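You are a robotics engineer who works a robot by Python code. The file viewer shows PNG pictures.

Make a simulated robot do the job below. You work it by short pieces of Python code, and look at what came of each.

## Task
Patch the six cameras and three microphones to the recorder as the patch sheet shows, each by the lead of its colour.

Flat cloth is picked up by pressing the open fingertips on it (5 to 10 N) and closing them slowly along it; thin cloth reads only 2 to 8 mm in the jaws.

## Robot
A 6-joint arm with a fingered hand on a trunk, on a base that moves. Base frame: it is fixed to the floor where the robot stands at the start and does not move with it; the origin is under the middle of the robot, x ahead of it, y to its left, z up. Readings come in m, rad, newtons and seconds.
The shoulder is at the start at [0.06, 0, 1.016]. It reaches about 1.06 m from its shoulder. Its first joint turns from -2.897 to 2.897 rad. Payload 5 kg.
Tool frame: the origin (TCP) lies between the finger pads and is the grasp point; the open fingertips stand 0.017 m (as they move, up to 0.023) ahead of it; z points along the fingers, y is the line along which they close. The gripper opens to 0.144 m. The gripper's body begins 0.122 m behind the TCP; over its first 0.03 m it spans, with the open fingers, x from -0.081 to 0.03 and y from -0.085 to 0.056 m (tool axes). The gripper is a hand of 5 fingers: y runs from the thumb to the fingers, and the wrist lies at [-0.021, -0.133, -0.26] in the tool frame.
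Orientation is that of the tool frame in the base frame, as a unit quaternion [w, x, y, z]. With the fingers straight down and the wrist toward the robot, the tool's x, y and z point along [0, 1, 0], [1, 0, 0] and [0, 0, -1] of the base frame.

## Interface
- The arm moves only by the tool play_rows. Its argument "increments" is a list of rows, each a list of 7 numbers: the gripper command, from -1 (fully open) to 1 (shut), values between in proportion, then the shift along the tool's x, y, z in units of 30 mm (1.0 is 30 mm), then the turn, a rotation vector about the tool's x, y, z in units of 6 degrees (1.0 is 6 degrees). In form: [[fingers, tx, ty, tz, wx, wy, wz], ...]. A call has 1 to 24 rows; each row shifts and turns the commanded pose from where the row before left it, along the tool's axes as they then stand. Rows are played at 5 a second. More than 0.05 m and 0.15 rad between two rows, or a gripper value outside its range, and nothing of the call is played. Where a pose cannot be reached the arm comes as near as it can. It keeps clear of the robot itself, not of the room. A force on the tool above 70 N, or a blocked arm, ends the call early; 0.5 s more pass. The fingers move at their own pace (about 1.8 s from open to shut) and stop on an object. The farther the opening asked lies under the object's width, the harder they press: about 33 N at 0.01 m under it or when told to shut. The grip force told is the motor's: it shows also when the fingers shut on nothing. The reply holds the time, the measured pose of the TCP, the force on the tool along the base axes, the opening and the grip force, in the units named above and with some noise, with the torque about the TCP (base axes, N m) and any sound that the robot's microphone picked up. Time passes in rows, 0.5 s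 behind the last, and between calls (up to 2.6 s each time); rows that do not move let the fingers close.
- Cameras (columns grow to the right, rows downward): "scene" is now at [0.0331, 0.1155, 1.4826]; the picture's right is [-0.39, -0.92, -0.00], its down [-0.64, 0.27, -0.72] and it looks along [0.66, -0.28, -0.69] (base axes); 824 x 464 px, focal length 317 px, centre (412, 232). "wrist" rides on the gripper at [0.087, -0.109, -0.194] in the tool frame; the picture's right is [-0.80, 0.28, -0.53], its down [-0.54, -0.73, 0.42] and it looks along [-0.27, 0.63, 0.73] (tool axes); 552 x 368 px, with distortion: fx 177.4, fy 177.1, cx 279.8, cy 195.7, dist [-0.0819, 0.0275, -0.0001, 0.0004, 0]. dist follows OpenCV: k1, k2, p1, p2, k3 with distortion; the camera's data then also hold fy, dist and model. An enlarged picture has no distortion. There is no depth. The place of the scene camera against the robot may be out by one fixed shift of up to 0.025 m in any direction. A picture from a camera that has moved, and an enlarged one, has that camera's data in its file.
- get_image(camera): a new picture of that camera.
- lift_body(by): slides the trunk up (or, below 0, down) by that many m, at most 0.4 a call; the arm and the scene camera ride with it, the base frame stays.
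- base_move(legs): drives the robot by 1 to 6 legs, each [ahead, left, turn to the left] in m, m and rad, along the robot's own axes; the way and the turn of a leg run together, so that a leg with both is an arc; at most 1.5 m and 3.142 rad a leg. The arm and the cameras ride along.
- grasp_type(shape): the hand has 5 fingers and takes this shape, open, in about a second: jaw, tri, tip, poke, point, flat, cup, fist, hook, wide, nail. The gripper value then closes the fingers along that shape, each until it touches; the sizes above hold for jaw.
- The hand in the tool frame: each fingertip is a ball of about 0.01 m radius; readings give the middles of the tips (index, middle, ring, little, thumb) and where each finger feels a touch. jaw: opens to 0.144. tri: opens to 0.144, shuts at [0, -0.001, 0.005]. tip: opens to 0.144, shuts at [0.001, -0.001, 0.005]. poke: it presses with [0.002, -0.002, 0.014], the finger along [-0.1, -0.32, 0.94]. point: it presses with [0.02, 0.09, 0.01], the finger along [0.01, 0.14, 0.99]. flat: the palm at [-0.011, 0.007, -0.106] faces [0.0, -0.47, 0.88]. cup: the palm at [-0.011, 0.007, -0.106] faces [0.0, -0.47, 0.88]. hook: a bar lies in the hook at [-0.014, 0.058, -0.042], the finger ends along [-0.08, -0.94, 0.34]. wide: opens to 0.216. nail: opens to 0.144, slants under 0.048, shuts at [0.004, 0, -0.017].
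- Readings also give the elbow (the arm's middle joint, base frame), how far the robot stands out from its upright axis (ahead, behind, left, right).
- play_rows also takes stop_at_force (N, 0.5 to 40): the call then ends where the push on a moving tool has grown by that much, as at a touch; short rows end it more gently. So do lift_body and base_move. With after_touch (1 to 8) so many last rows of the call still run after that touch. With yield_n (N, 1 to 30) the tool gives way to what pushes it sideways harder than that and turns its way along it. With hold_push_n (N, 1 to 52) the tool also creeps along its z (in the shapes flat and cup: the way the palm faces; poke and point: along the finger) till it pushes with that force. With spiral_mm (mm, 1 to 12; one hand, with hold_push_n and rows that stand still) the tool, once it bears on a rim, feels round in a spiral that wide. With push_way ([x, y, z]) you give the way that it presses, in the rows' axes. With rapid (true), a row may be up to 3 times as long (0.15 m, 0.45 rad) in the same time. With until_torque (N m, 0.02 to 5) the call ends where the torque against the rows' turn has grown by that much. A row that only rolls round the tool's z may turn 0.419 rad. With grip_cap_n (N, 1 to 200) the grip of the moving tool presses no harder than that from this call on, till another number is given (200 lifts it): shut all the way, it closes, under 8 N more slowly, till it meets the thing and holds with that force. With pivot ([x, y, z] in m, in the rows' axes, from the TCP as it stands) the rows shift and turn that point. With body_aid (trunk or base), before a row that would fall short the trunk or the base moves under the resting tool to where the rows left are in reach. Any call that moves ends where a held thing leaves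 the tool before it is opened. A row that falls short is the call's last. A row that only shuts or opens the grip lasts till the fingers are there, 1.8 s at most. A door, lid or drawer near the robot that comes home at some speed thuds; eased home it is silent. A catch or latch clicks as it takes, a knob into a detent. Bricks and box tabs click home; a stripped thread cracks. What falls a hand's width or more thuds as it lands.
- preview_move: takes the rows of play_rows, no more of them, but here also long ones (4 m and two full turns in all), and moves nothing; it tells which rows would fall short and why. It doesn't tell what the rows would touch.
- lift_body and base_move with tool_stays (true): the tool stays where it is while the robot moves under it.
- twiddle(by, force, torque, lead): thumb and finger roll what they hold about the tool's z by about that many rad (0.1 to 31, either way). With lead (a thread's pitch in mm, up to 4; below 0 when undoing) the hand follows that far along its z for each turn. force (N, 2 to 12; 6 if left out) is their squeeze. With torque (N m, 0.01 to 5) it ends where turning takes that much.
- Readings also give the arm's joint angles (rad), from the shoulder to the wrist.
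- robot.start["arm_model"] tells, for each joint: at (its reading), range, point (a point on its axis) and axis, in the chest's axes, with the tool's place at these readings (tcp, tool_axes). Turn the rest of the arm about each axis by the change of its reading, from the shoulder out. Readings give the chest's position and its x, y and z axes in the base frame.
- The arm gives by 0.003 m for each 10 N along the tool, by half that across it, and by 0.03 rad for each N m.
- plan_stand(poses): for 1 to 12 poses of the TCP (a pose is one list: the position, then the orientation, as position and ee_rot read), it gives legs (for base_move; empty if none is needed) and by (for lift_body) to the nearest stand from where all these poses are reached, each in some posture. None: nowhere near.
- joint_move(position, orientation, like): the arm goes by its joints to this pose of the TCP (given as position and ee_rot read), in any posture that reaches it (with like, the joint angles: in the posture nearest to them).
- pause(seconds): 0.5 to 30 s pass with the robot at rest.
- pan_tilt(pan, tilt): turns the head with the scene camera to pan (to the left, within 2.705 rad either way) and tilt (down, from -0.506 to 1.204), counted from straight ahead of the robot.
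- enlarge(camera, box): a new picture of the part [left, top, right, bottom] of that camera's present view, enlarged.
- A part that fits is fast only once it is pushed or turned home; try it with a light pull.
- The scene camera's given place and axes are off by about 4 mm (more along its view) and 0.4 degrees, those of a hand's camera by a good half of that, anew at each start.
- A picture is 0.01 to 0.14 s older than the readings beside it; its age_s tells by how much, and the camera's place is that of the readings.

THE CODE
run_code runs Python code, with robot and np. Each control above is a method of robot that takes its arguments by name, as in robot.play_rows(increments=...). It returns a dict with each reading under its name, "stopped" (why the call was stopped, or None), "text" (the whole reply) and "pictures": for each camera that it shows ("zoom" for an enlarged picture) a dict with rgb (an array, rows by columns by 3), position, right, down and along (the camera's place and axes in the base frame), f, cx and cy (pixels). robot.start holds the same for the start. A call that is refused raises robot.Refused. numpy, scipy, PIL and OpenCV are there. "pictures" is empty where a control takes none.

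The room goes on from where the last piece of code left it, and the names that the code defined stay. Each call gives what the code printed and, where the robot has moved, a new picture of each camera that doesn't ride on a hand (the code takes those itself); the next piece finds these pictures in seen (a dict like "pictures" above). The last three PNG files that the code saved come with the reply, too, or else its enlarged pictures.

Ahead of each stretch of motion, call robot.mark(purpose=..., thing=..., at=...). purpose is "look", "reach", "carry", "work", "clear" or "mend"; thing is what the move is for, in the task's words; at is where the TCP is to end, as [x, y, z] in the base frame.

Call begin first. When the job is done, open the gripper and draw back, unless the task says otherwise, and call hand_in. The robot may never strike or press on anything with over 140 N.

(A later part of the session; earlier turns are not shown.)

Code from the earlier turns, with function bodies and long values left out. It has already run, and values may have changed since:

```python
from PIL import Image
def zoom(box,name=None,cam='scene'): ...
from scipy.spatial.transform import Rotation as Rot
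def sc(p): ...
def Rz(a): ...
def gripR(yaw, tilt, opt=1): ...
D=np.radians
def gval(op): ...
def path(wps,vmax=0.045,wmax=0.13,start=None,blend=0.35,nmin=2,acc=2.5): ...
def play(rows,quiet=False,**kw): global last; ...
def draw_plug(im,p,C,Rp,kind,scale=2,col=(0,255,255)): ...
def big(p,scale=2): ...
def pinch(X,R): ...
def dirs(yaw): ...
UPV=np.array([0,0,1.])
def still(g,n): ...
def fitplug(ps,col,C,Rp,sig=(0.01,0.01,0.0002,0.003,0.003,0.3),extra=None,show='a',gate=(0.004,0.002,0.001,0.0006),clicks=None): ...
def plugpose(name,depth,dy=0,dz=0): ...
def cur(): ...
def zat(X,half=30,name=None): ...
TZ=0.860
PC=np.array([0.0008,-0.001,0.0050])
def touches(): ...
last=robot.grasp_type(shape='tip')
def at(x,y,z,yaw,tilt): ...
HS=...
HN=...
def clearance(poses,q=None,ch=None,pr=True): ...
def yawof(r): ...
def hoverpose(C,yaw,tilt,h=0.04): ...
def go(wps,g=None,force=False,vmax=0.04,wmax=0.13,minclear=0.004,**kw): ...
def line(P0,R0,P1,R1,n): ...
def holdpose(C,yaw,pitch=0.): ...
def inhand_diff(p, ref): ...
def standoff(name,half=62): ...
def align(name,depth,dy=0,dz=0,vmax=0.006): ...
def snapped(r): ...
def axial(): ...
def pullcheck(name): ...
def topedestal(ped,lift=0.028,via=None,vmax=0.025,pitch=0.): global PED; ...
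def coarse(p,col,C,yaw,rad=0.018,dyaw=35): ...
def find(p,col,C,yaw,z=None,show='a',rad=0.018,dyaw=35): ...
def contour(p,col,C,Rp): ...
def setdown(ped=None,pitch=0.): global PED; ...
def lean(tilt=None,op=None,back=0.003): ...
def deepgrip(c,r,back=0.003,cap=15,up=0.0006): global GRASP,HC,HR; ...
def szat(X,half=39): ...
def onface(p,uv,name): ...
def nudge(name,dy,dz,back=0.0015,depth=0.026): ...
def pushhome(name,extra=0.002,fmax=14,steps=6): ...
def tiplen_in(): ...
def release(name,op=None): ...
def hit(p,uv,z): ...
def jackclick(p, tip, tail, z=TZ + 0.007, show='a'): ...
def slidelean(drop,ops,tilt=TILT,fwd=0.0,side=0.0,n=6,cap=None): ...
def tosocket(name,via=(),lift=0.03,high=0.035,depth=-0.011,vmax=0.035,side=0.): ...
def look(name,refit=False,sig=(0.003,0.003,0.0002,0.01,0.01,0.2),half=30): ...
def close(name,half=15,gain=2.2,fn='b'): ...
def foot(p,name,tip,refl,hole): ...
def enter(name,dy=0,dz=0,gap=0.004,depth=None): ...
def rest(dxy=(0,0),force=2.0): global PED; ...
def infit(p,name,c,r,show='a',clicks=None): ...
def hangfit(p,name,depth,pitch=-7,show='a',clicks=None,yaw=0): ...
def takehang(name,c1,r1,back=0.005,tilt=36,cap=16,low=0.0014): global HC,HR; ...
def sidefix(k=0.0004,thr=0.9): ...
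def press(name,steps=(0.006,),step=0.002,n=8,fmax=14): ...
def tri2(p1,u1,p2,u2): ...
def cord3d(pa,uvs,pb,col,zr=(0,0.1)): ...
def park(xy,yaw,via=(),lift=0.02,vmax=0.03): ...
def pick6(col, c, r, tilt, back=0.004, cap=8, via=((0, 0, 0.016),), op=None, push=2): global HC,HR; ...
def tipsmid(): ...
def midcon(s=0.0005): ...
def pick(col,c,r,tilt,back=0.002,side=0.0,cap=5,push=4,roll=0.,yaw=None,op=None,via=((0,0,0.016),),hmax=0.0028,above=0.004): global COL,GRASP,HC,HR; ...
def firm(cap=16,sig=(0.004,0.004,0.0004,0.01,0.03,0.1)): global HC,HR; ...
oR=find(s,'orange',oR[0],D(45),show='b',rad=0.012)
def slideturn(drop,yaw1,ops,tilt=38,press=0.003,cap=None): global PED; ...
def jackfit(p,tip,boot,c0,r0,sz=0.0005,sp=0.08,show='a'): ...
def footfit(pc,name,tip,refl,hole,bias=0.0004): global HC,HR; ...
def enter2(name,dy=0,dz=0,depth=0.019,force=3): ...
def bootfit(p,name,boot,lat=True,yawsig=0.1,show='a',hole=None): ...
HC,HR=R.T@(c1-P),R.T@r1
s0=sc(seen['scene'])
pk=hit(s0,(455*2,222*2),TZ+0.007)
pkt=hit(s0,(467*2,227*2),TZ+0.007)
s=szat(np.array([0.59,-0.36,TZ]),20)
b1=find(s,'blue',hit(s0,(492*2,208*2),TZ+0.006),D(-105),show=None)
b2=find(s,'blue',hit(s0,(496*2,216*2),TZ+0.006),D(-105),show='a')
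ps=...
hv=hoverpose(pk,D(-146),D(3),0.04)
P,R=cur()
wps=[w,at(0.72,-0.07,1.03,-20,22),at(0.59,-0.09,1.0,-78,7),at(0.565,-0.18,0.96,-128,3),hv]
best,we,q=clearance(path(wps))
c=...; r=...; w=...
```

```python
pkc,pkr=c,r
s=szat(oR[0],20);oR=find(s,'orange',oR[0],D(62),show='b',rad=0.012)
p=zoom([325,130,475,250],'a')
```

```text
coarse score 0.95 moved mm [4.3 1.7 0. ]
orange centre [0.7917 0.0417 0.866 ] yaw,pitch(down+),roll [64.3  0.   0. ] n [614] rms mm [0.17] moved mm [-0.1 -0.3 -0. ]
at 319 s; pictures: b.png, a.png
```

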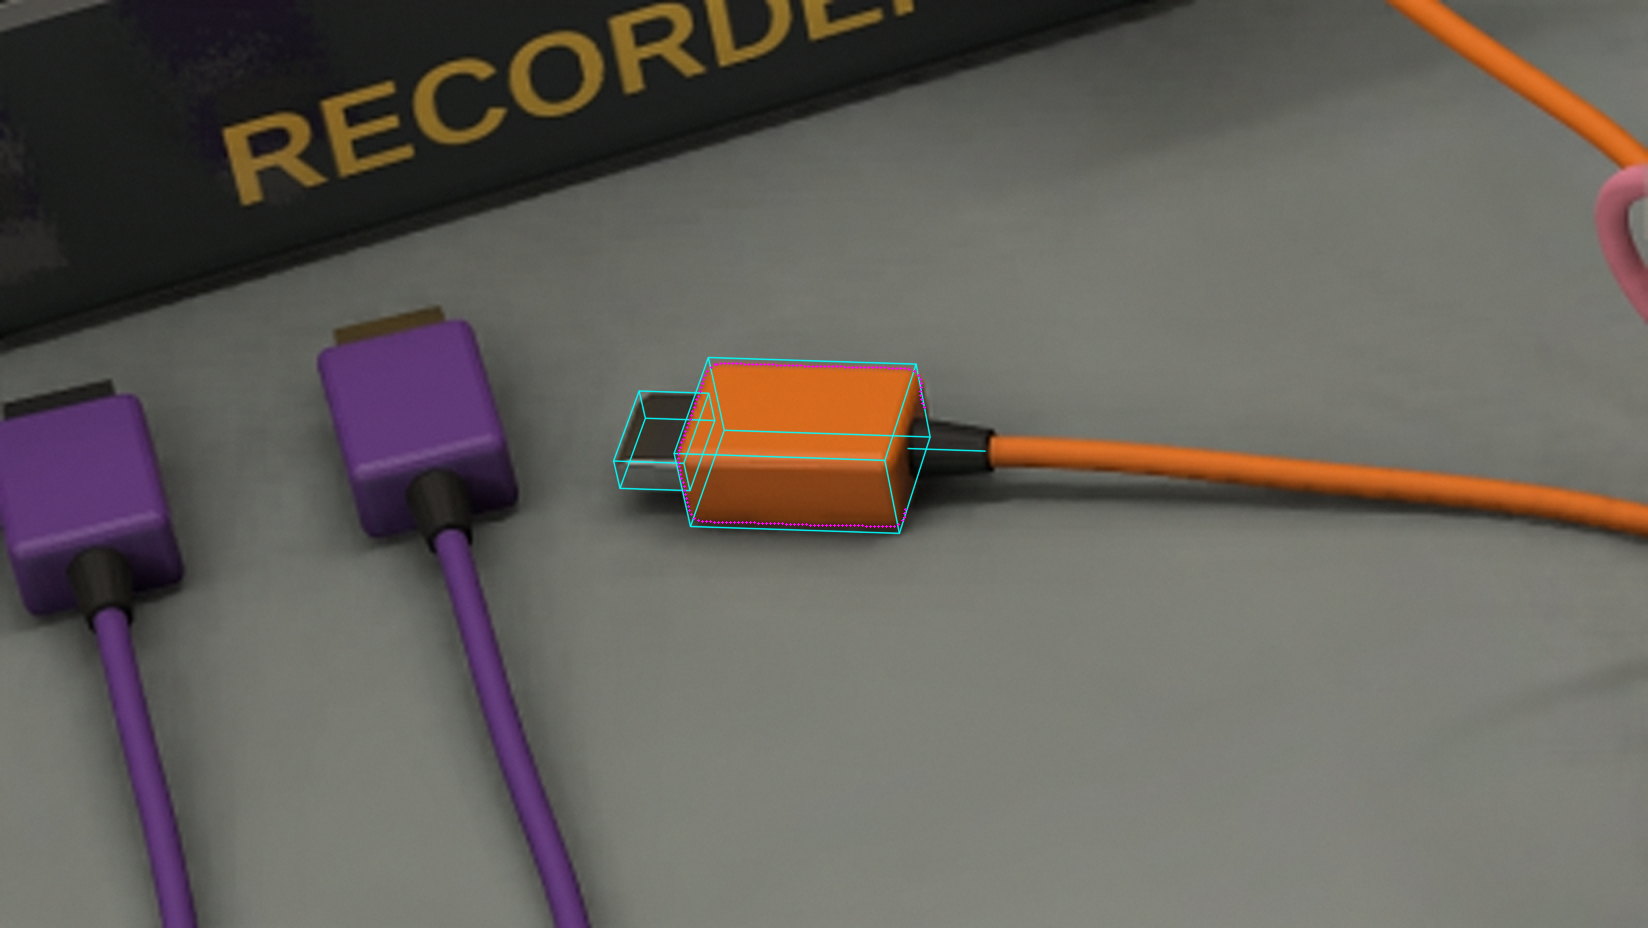

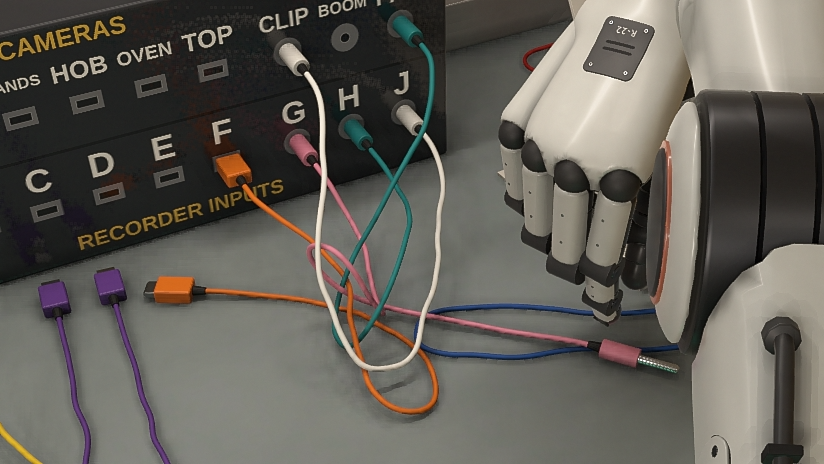

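```python
pick('pink',pkc,pkr,D(3),back=0.003,yaw=D(-137),cap=5.5)
ped=(oR[0]-0.001*oR[1][:,0]+np.array([-0.0005,-0.0005,0]),oR[1])
via=[holdpose([0.575,-0.19,TZ+0.04],D(-122)),holdpose([0.585,-0.10,TZ+0.06],D(-70)),holdpose([0.65,-0.01,TZ+0.06],D(-5)),holdpose([0.75,0.025,TZ+0.048],D(48))]
P,R=cur();_=clearance(path([(P+0.02*UPV,R)]+via+[holdpose(ped[0]+0.03*UPV,yawof(ped[1]))],vmax=0.03))
```

```text
ikerr 0.0000 maxdj 0.07 q [ 0.44  0.96  0.    0.82 -0.87  2.61  2.48] j2min 0.96 {'sheet': (0.019, 'wrist', 3), 'table': (0.024, 'iDIP', 3)}
   tips [[0.5826, -0.2194, 0.8717], [0.6133, -0.252, 0.8736]] touch []
   pinch height 0.0128 xy error [-0.1  0.7]
   tips [[0.5875, -0.2281, 0.8709], [0.6083, -0.2475, 0.8727]] touch [(0, [0.5921, -0.2318, 0.8682]), (4, [0.601, -0.2421, 0.8701])]
   grip 5.0 [0.0019, 0.0112, 0.0072] [0.0, -0.0172, 0.0052]
pink centre [ 0.5959 -0.2396  0.867 ] yaw,pitch(down+),roll [-130.5    0.2   -0.1] n [194] rms mm [0.23] moved mm [ 0.   1.2 -0. ]
   tips mid in plug [-2.5  0.4  5.1]
ikerr 0.0000 maxdj 0.13 q [-0.13  0.53  0.    1.46 -0.8   0.79  0.88] j2min 0.45 {'sheet': (0.024, 'wrist', 0), 'panel': (0.025, 'iPIP', 29), 'table': (0.033, 'iDIP', 0)}
at 324 s; pictures: scene, a.png
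```

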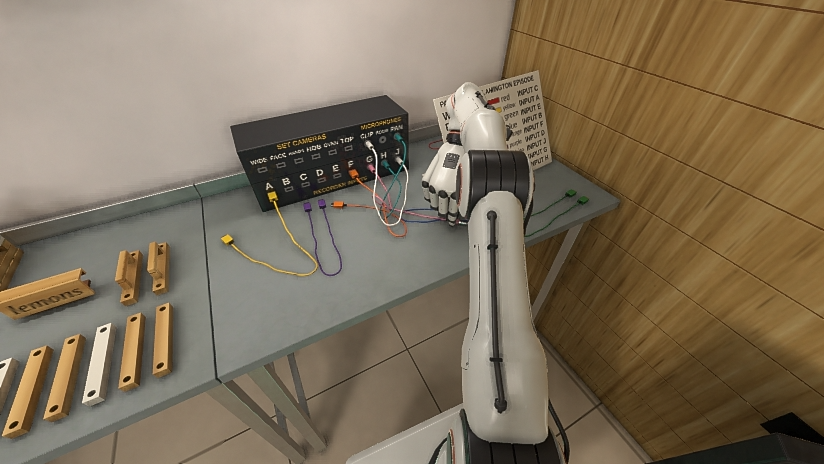

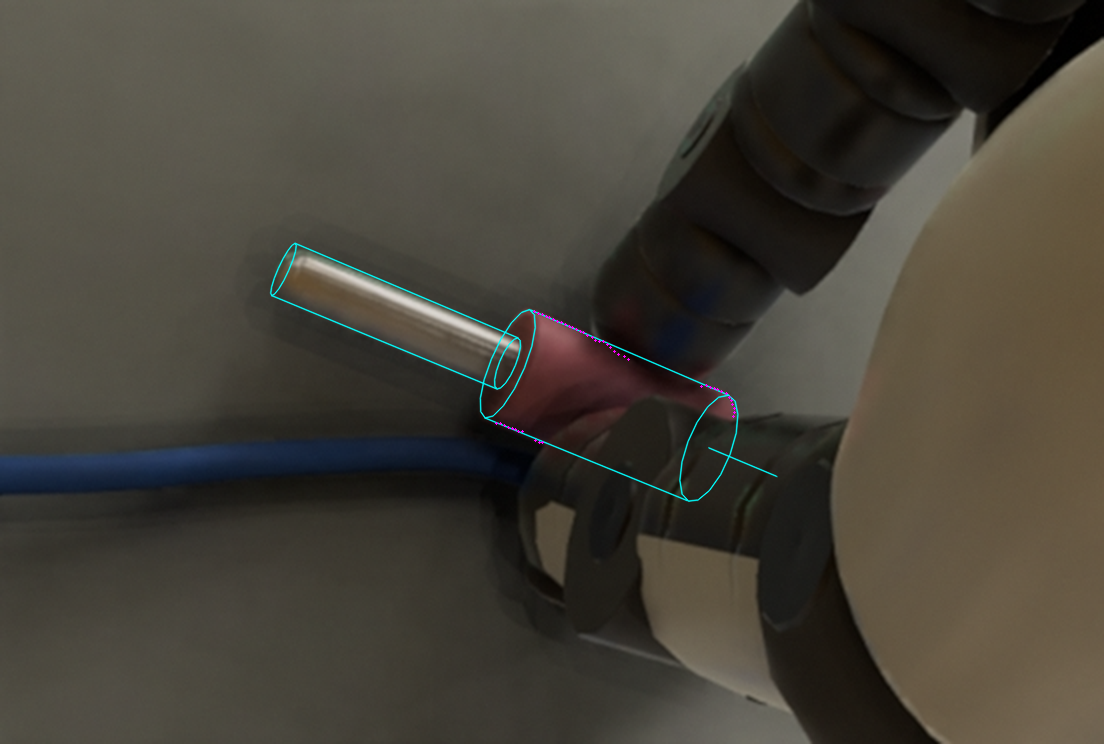

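```python
p=topedestal(ped,lift=0.02,via=via,vmax=0.035);print(last['ft_force'],last['fingertips'][0],last['fingertips'][4])
```

```text
ikerr 0.0000 maxdj 0.13 q [-0.13  0.54  0.    1.48 -0.81  0.77  0.91] j2min 0.45 {'sheet': (0.025, 'wrist', 0), 'panel': (0.025, 'iPIP', 29), 'table': (0.035, 'iDIP', 0)}
t 331.8 | position [0.7913, 0.035, 0.8904] | ee_rot [-0.01, 0.875, 0.484, 0.018] | ft_force [-0.9, 0.1, 0.5] | ft_torque [-0.04, 0.01, 0.01] | opening 0.0014 | finger_force 5.5 | joint angles [-0.129, 0.548, 0.0, 1.478, -0.815, 0.77, 0.908]
   > touch: [[0.0017, 0.0026, 0.0088], -, -, -, [0.0, -0.0083, 0.0075]]
   > joints allow a turn about the tool's z of: [1.222, -0.349]
   tips [0.0021, 0.011, 0.0066] [0.0, -0.0172, 0.0052] stopped: None
   tips [[0.8019, 0.0312, 0.8839], [0.7768, 0.0443, 0.8852]] touch [(0, [0.7946, 0.0354, 0.8817]), (4, [0.7844, 0.0397, 0.8829])]
   over pedestal by mm [-0.8  0.3  0.6]
[-0.9, 0.1, 0.5] [0.0021, 0.011, 0.0066] [0.0, -0.0172, 0.0052]
at 332 s; pictures: scene, a.png
```

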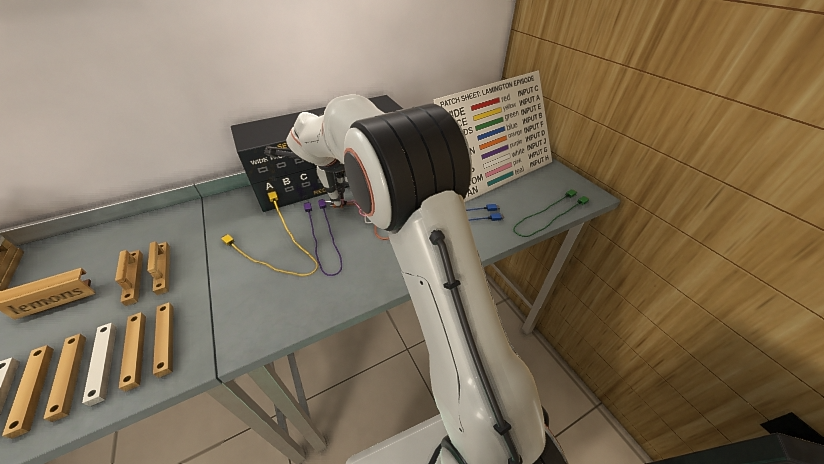

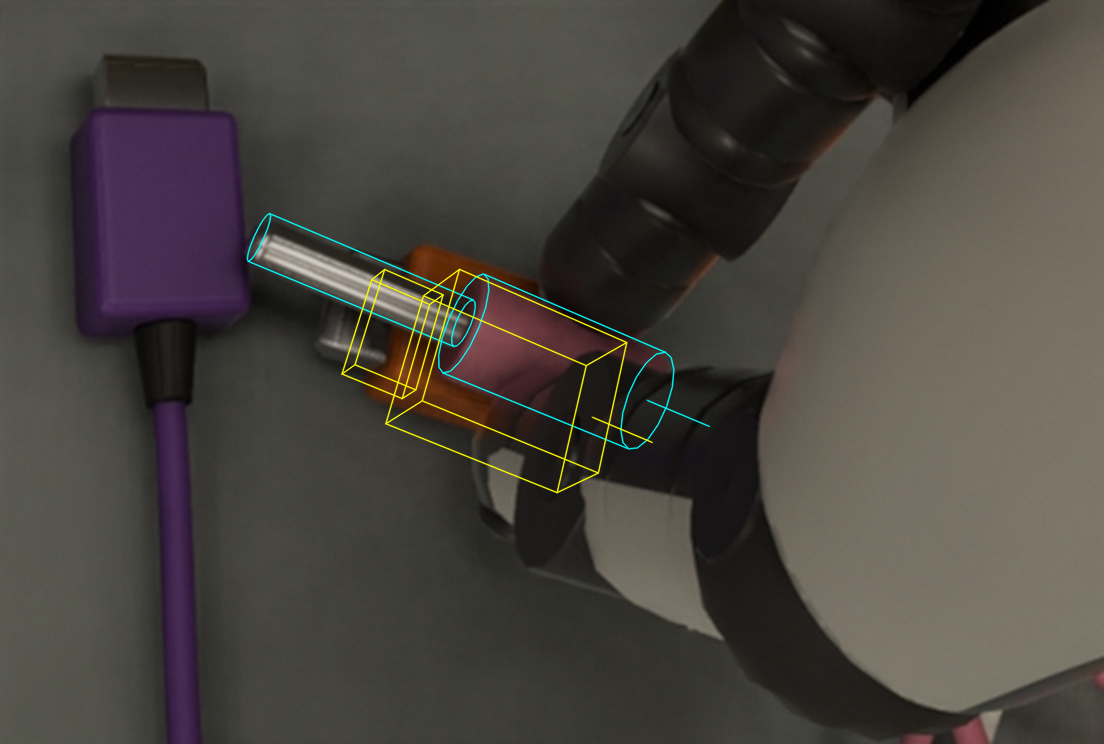

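```python
h,F=rest((0.004,0.0005))
p=slideturn(h-max(F,0)/1900+0.0012,22,[None,0.0115])
```

```text
rest: stopped True pinch above axis mm 6.6 Fz 1.5 tips [0.0009, 0.0105, 0.0057] [0.0, -0.0172, 0.0052]
ikerr 0.0000 maxdj 0.31 q [-0.18  0.45  0.    1.85 -1.6   0.6   2.66] j2min 0.45 {'panel': (0.022, 'iPIP', 1), 'table': (0.021, 'iDIP', 10)}
Traceback (most recent call last):
  File "code174", line 2, in <module>
    p=slideturn(h-max(F,0)/1900+0.0012,22,[None,0.0115])
  File "code158", line 10, in slideturn
    play(rows,quiet=True,**({} if cap is None else {'grip_cap_n':cap}));touches();P,R=cur()
    ~~~~^^^^^^^^^^^^^^^^^^^^^^^^^^^^^^^^^^^^^^^^^^^^^^^^^^^^^^^^^^^^^^^
  File "code13", line 48, in play
    r=robot.play_rows(increments=rows[i:i+sz],**kw);last=r;G[0]=rows[min(i+sz,n)-1][0]
Refused: row 6 steps farther than a row can; nothing moved
at 333 s; pictures: scene
```

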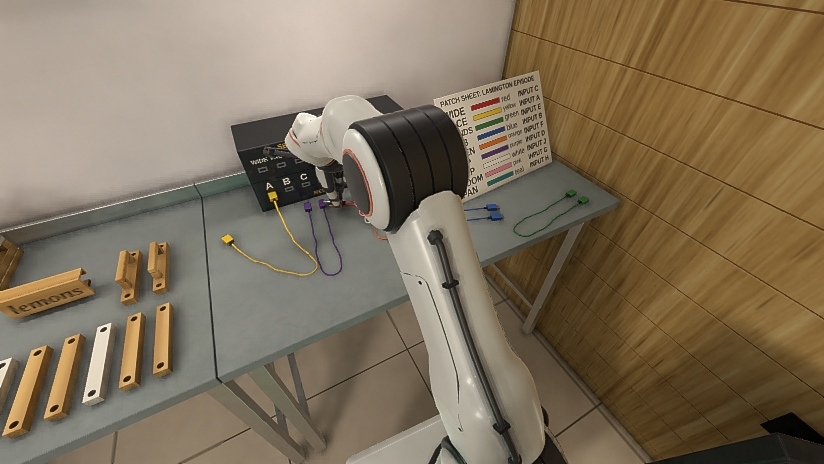

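```python
def handyaw(R): return np.arctan2(R[0,1],-R[1,1])
P,R=cur();PED=(PED[0],handyaw(R));print(np.degrees(PED[1]))
p=slideturn(h-max(F,0)/1900+0.0012,22,[None,0.0115])
```

```text
57.898802033262186
ikerr 0.0000 maxdj 0.31 q [-0.18  0.45  0.    1.85 -1.6   0.6   2.66] j2min 0.45 {'panel': (0.024, 'iPIP', 0), 'table': (0.021, 'iDIP', 10)}
   tips [[0.7992, 0.0238, 0.8751], [0.7832, 0.0569, 0.8756]] touch [(0, [0.7963, 0.0293, 0.8701])]
   F [-0.1, -0.5, 0.7] grip 0.0 tips above axis mm -3.6
at 336 s; pictures: scene, b.png, a.png
```

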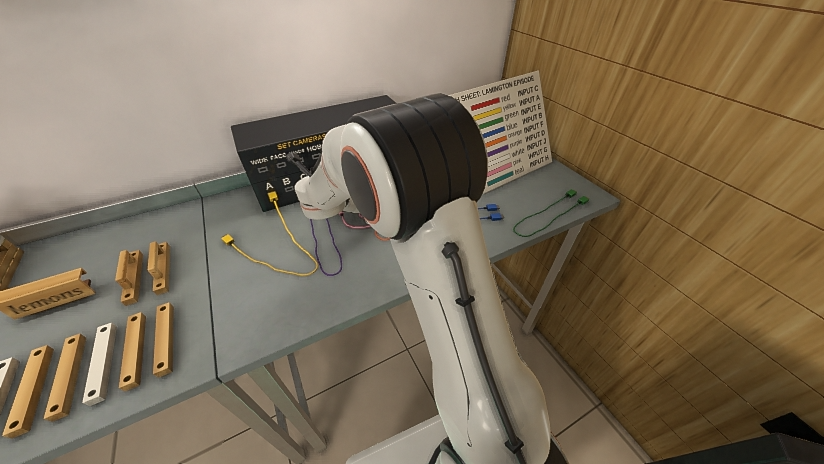

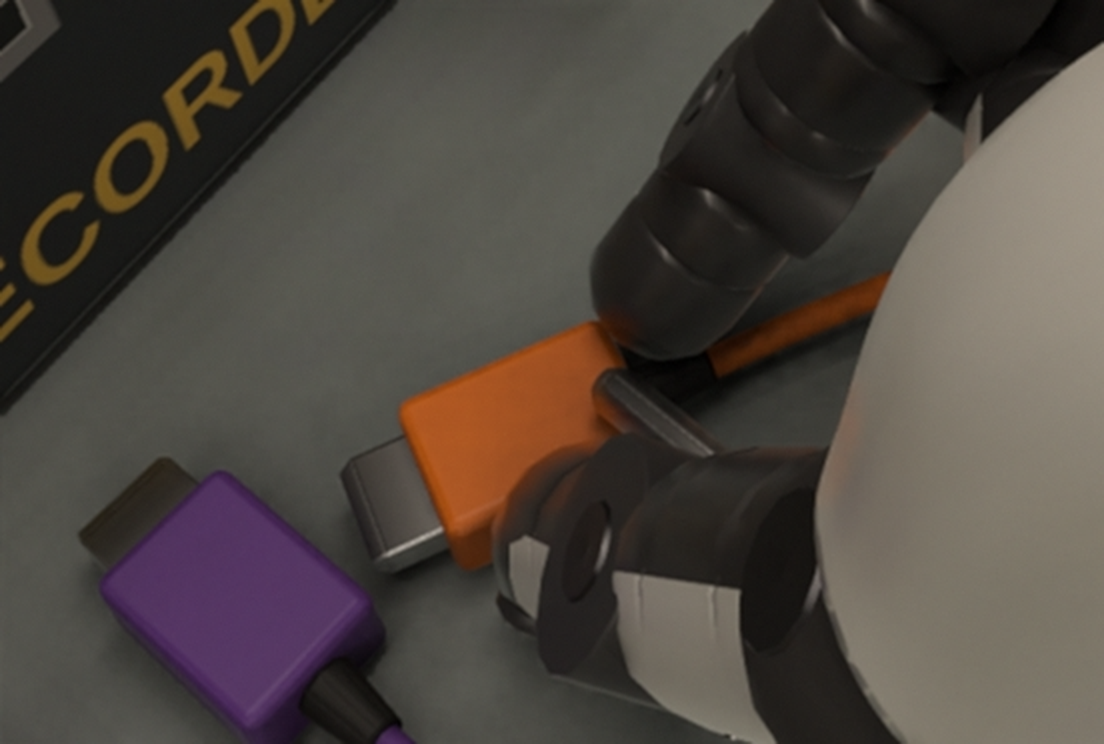

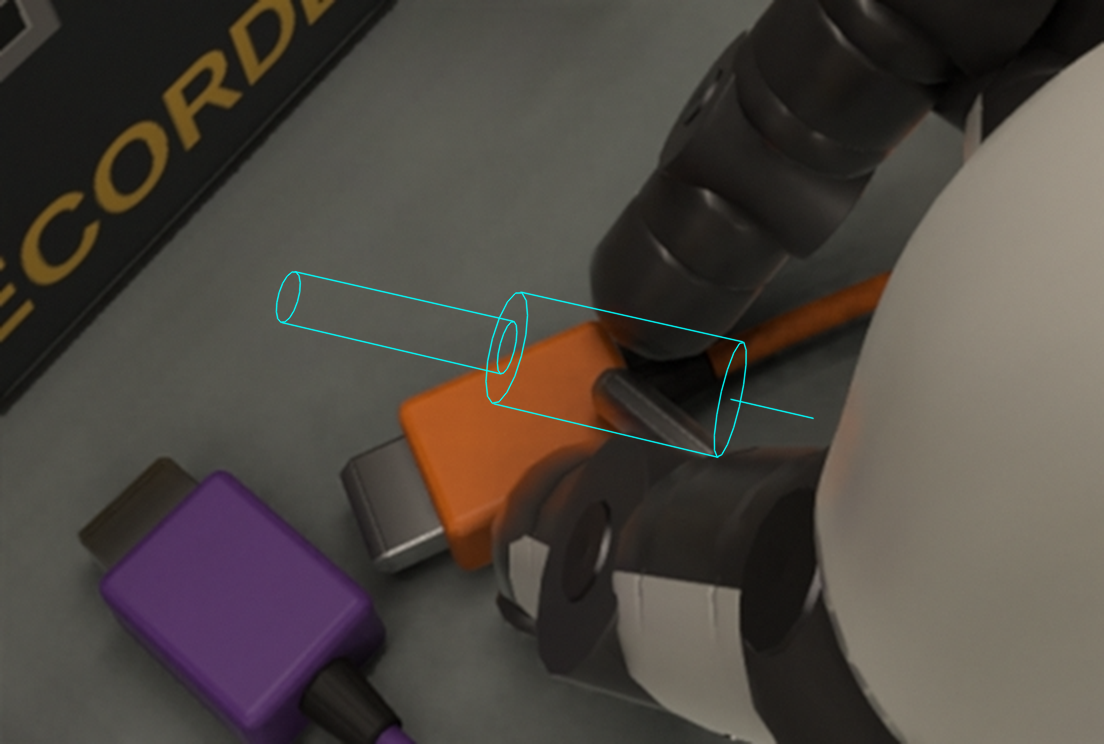

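```python
t=hit(p,(607,385),TZ+0.015);t2=hit(p,(712,455),TZ+0.012);a=(t-t2)/np.linalg.norm(t-t2);y0=np.arctan2(a[1],a[0]);cp=t-a*0.0425;print(t,cp,np.degrees(y0))
hv=hoverpose(cp,y0,D(4),0.04);P,R=cur()
robot.mark(purpose='mend',thing='pink plug that slid off the rest',at=list(map(float,hv[0])))
r_=go([(P+0.025*UPV,R),hv],g=gval(0.021),quiet=True,vmax=0.02);print(last['ft_force'])
p=zat(cp,45);Image.fromarray(big(p)).save('b.png');s=szat(cp,22);Image.fromarray(big(s)).save('a.png')
```

```text
[0.7956 0.0415 0.875 ] [0.7541 0.0375 0.8666] 5.462137999149302
ikerr 0.0000 maxdj 0.28 q [-0.27  0.67  0.    1.23 -1.15  1.63  1.46] j2min 0.42 {'panel': (0.057, 'camera', 7), 'table': (0.03, 'iDIP', 0)}
[0.5, -0.4, -0.6]
at 338 s; pictures: scene, b.png, a.png
```

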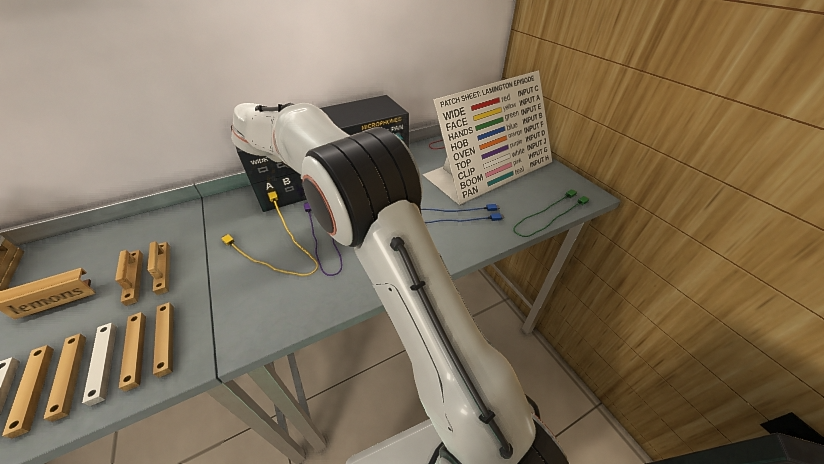

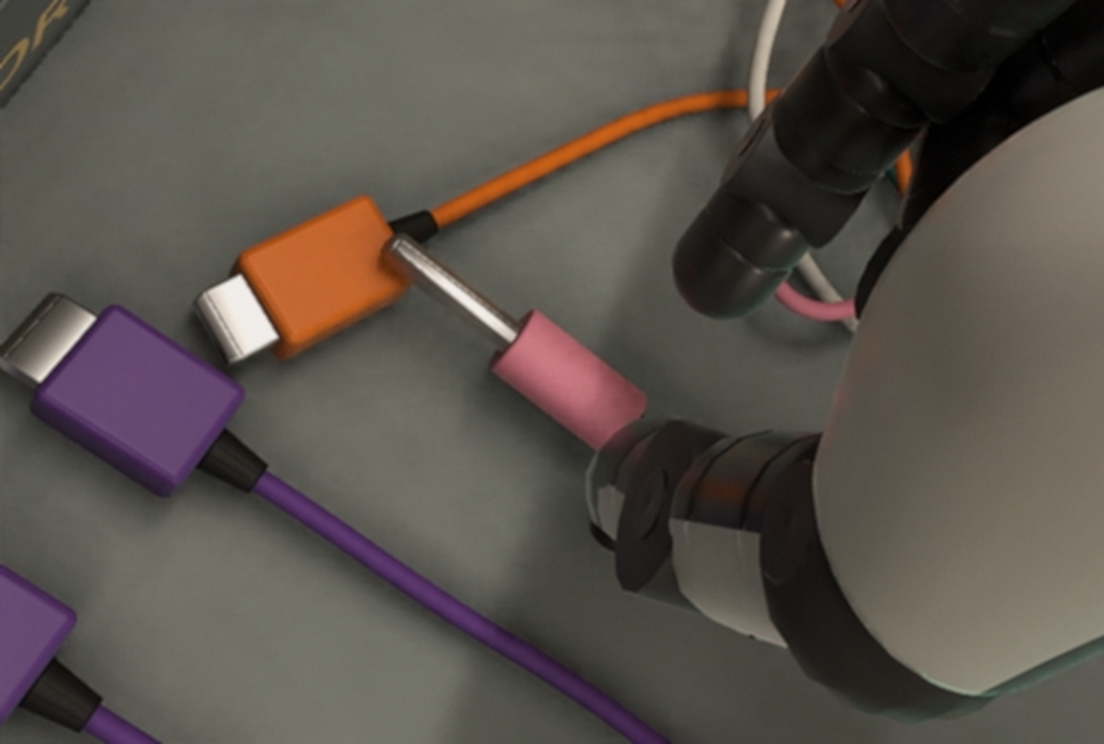

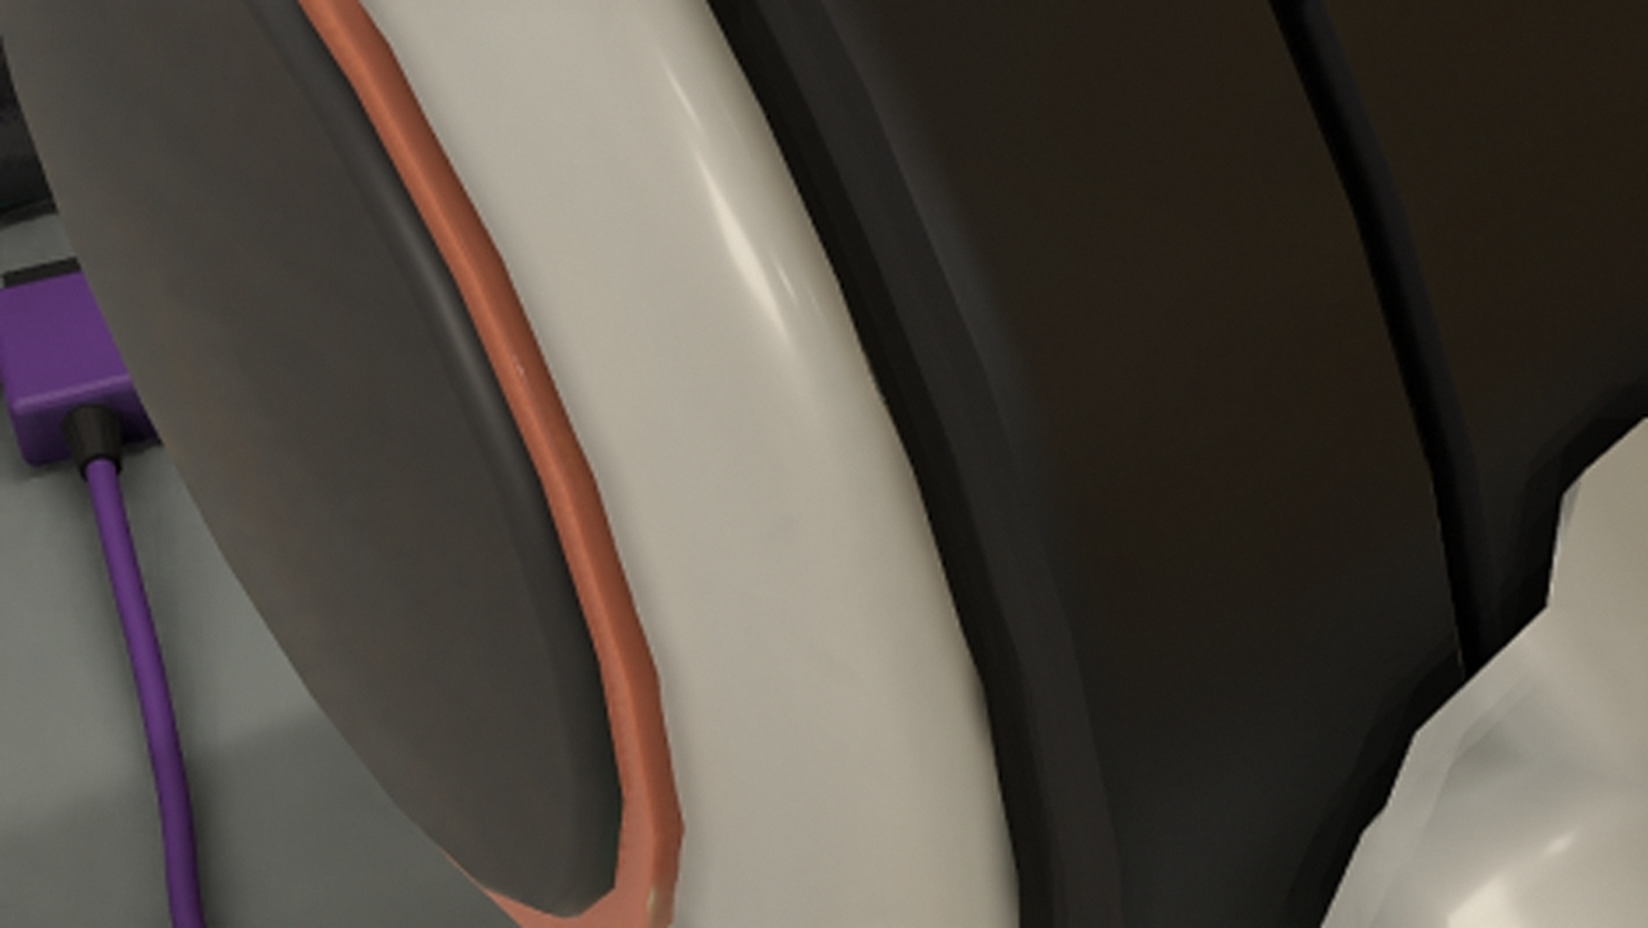

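```python
oR=find(p,'orange',hit(p,(318,272),TZ+0.012),D(62),show=None,rad=0.006,dyaw=12)
t=hit(p,(399,246),TZ+0.0152);t2=hit(p,(570,380),TZ+0.009);a=(t-t2)/np.linalg.norm(t-t2);y0=np.arctan2(a[1],a[0])
r0=Rz(y0)@Rot.from_rotvec([0,D(-8.3),0]).as_matrix()
c,r=fitplug(p,'pink',t-r0[:,0]*0.0425,r0,sig=(0.003,0.003,0.0004,0.001,0.01,0.1),clicks=[(0,[0.0425,0,0],(399,246))]*6,gate=(0.002,0.001,0.0006),show='b')
pick('pink',c,r,D(5),back=0.002,cap=5)
```

```text
coarse score 0.82 moved mm [-1.5 -3.5  0. ]
orange centre [0.8009 0.0486 0.866 ] yaw,pitch(down+),roll [63.2 -0.  -0. ] n [316] rms mm [0.19] moved mm [ 0.4  0.  -0. ]
pink centre [0.7508 0.0415 0.8696] yaw,pitch(down+),roll [-1.5 -8.1  0.1] n [284] rms mm [0.25] moved mm [0.  0.8 0.5]
ikerr 0.0000 maxdj 0.04 q [-0.26  0.75  0.    1.18 -1.15  1.66  1.57] j2min 0.69 {'panel': (0.021, 'camera', 3), 'table': (0.025, 'iDIP', 3)}
   tips [[0.7504, 0.0206, 0.8701], [0.7492, 0.0633, 0.8729]] touch [(0, [0.7551, 0.0178, 0.8591])]
   pinch height 0.0116 xy error [ 1.2 -0. ]
   tips [[0.7493, 0.0266, 0.8706], [0.7492, 0.0579, 0.8724]] touch [(0, [0.752, 0.0311, 0.8654]), (4, [0.7489, 0.0483, 0.8716])]
   grip 5.5 [0.0005, 0.0139, 0.0056] [-0.0004, -0.0174, 0.0037]
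pink centre [0.7523 0.0409 0.8708] yaw,pitch(down+),roll [ 0.9 -7.1 -0.1] n [343] rms mm [0.23] moved mm [ 1.8 -0.6  1. ]
   tips mid in plug [-2.9  2.1  1.7]
at 342 s; pictures: scene, b.png, a.png
```

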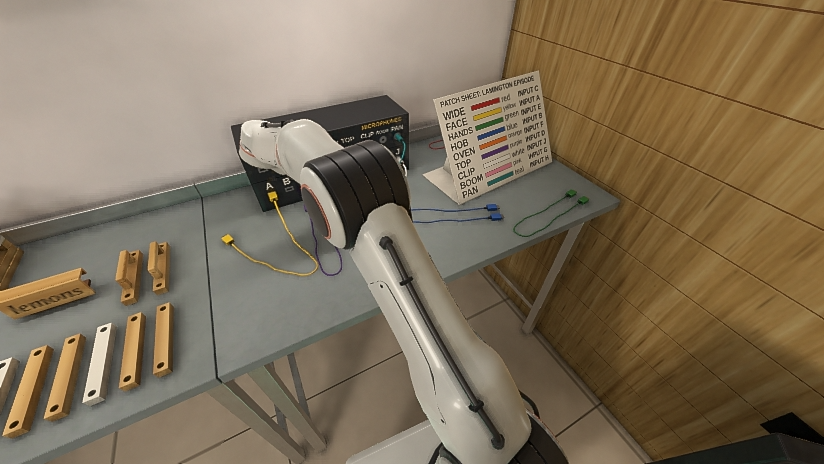

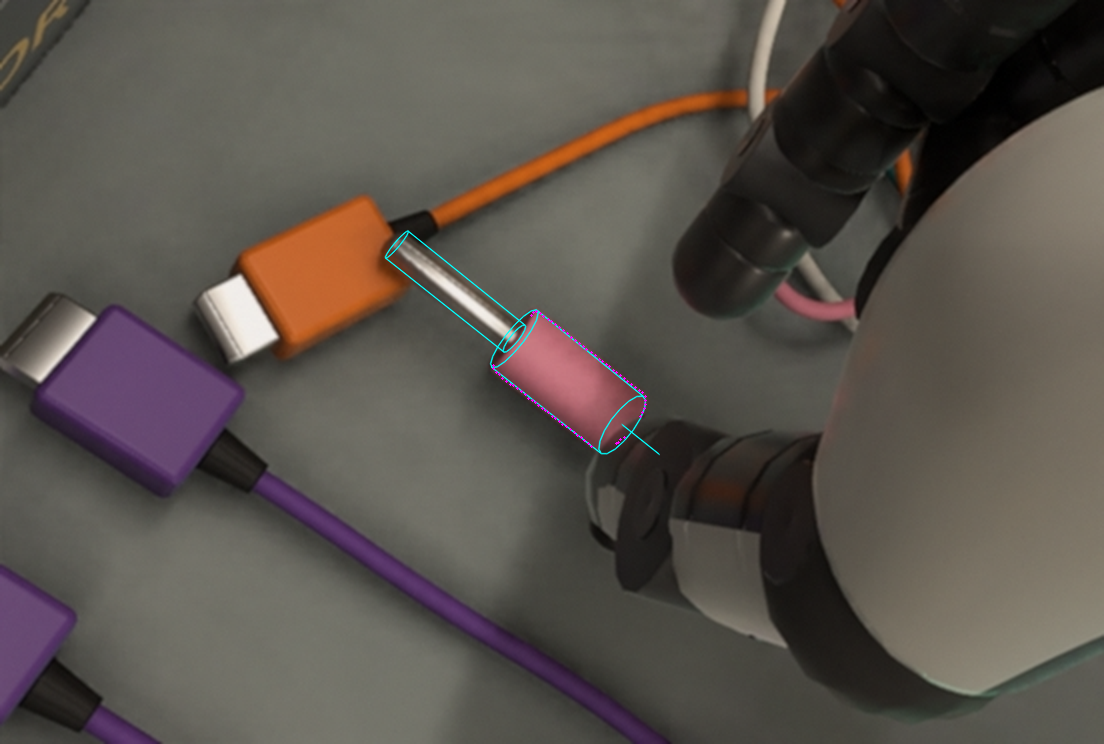

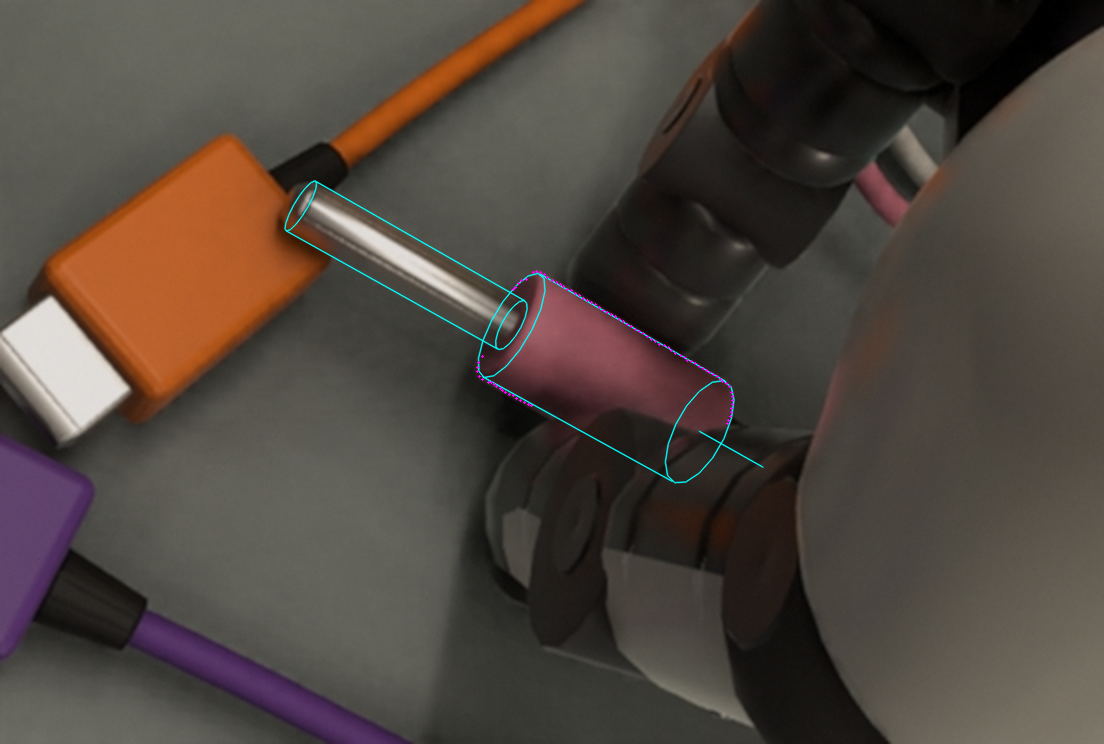

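```python
P,R=cur();yw=handyaw(R)+D(4);pa,pl=dirs(yw);X=np.r_[oR[0][:2],TZ+0.027]+0.002*pa
robot.mark(purpose='carry',thing='pink plug, tail on a flat plug to pivot it',at=list(map(float,pinch(X,gripR(yw,D(20)))[0])))
r_=go([(P+0.012*UPV,R),pinch(X-0.02*pa+0.006*UPV,gripR(yw,D(15))),pinch(X,gripR(yw,D(20)))],vmax=0.02,quiet=True);touches();print(last['ft_force'])
PED=(np.r_[(X+0.003*pa)[:2],TZ+0.019],yw);P,R=cur();print((P+R@PC-X)*1000)
p=zat(PED[0]+0.005*pa,32);im=big(p);draw_plug(im,p,P+R@HC,R@HR,'j');draw_plug(im,p,oR[0],oR[1],'h',col=(255,255,0));Image.fromarray(im).save('a.png')
```

```text
ikerr 0.0000 maxdj 0.14 q [-0.27  0.7   0.    1.29 -1.17  1.34  1.89] j2min 0.70 {'panel': (0.023, 'camera', 0), 'table': (0.028, 'iDIP', 0)}
   tips [[0.8037, 0.0333, 0.8843], [0.8009, 0.0634, 0.8859]] touch [(0, [0.8034, 0.0415, 0.8842]), (4, [0.8019, 0.0542, 0.8862])]
[0.4, -0.7, 0.7]
[ 0.2205 -0.5088 -2.0374]
at 344 s; pictures: scene, a.png
```

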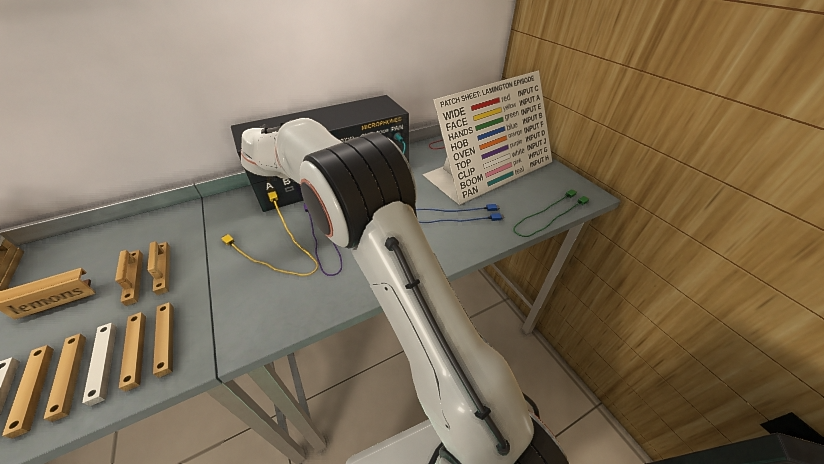

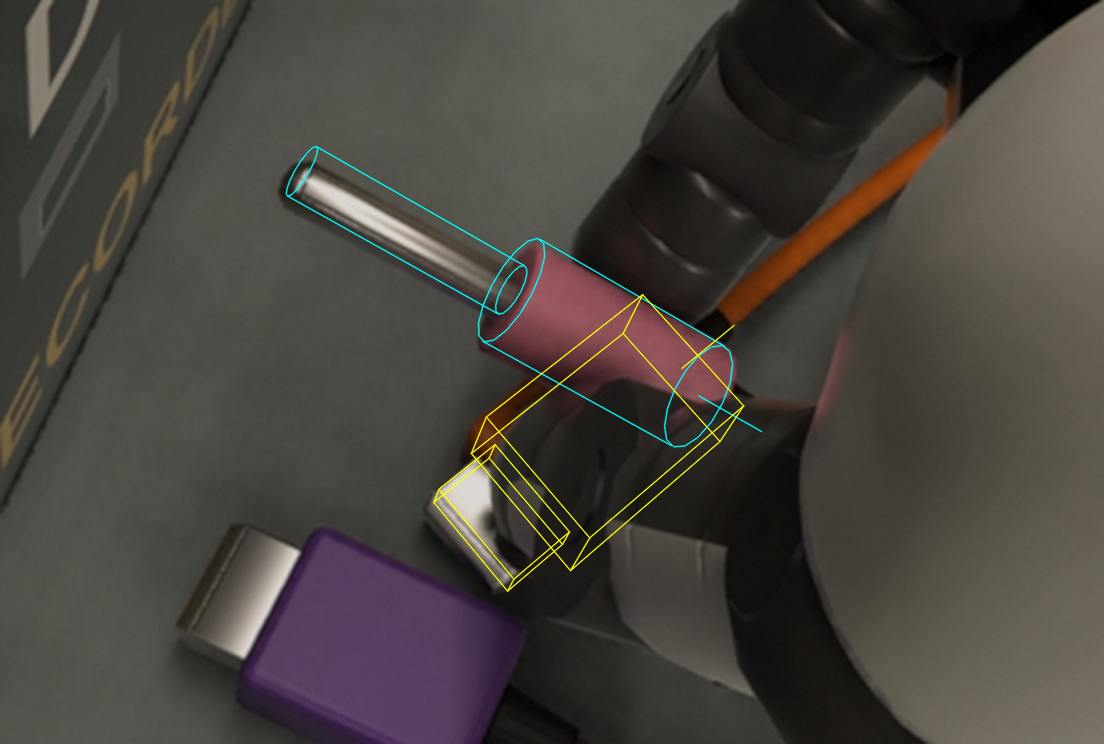

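```python
p=slidelean(0.0062,[None],tilt=D(46),n=5,cap=3)
play(still(1,2),grip_cap_n=15,quiet=True);touches();print(last['finger_force'],last['ft_force'],last['fingertips'][0],last['fingertips'][4])
Cp,py=PED;p=zat(Cp+0.008*dirs(py)[0],26);Image.fromarray(np.clip(255*(big(p)/255.)**0.8,0,255).astype(np.uint8)).save('a.png')
```

```text
ikerr 0.0000 maxdj 0.24 q [-0.31  0.57  0.    1.73 -1.63  0.99  2.85] j2min 0.57 {'panel': (0.052, 'camera', 0), 'table': (0.015, 'lPIP', 4)}
   tips [[0.8044, 0.0315, 0.8814], [0.8026, 0.0609, 0.883]] touch [(0, [0.8061, 0.0353, 0.8766]), (4, [0.8029, 0.0559, 0.8782])]
   F [-1.3, -0.5, 5.1] grip 2.8 pinch-ped [-2.5 -2.4  3. ]
  (camera and reading differ by mm [-2.5  3.  -0. ] )
   tips [[0.8051, 0.0336, 0.8817], [0.8025, 0.0613, 0.8833]] touch [(0, [0.8073, 0.0354, 0.8772]), (4, [0.8051, 0.0577, 0.8777])]
14.8 [0.7, -1.0, 6.2] [0.0008, 0.0129, 0.0062] [0.0011, -0.0149, 0.0039]
at 346 s; pictures: scene, b.png, a.png
```

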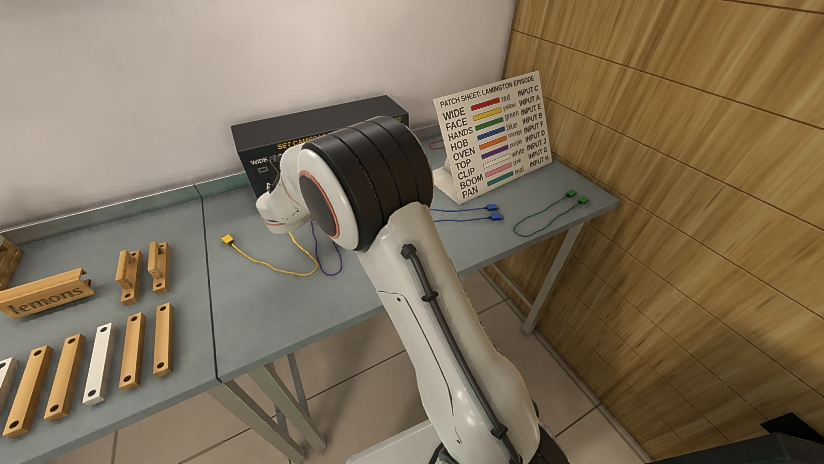

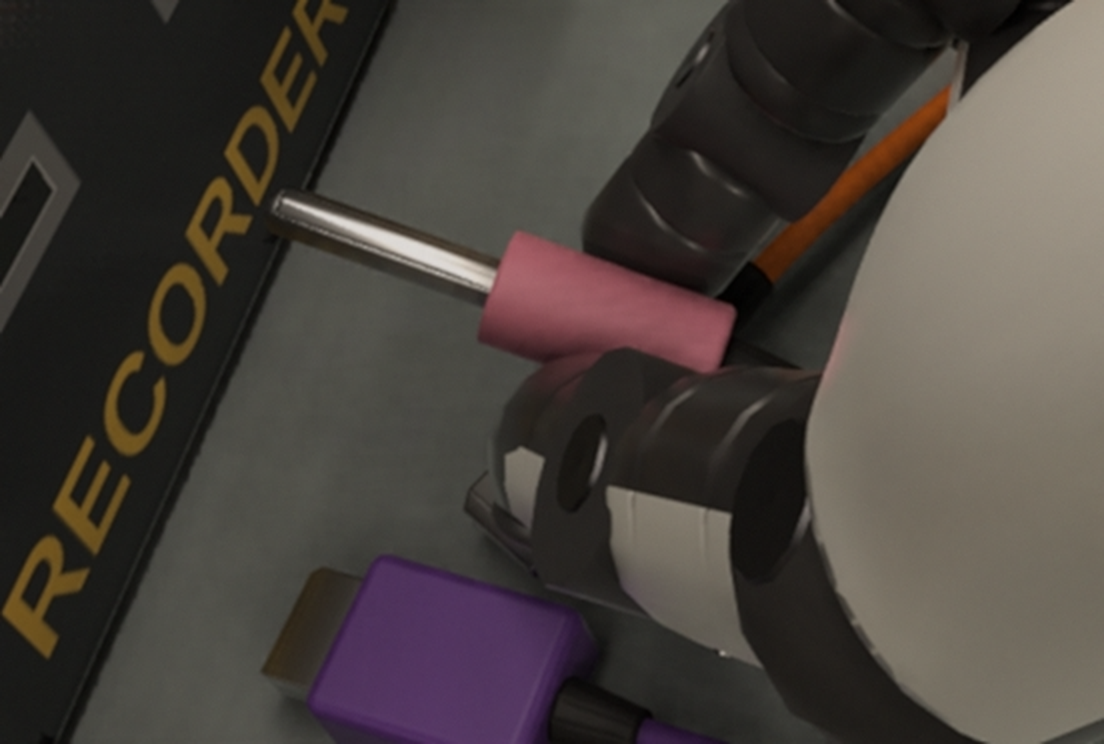

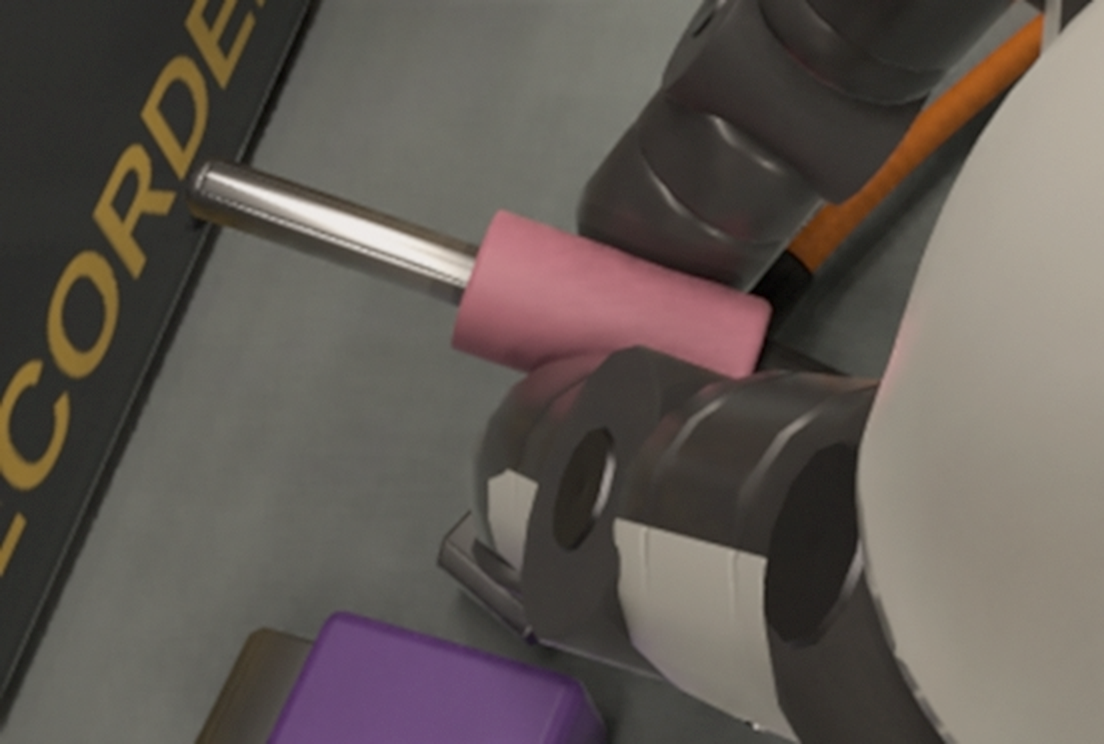

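```python
P,R=cur();r0=Rz(py)@Rot.from_rotvec([0,D(-21),0]).as_matrix();c0=tipsmid()+0.002*r0[:,0]
c,r=fitplug(p,'pink',c0,r0,sig=(0.004,0.002,0.002,0.001,0.1,0.1),extra=midcon(0.0004),clicks=[(0,[0.0425,0,0],(197,188))]*4,gate=(0.003,0.0012,0.0006))
HC,HR=R.T@(c-P),R.T@r;print('tips mid',(r.T@(tipsmid()-c)*1000).round(1),'in-hand',np.degrees(np.arcsin(HR[2,0])))
clearance([plugpose('BOOM',d) for d in(-0.011,-0.011,0.031)])
```

```text
pink centre [0.8058 0.0478 0.8851] yaw,pitch(down+),roll [  3.1 -21.   -0.3] n [547] rms mm [0.11] moved mm [ 1.9 -0.6  1.5]
tips mid [-3.9  0.7 -1.5] in-hand 25.224202978094443
ikerr 0.0000 maxdj 0.22 q [ 0.02  0.68  0.    1.09 -1.06  1.18  1.58] j2min 0.54 {'panel': (0.005, 'itip', 2)}
at 346 s; pictures: a.png
```

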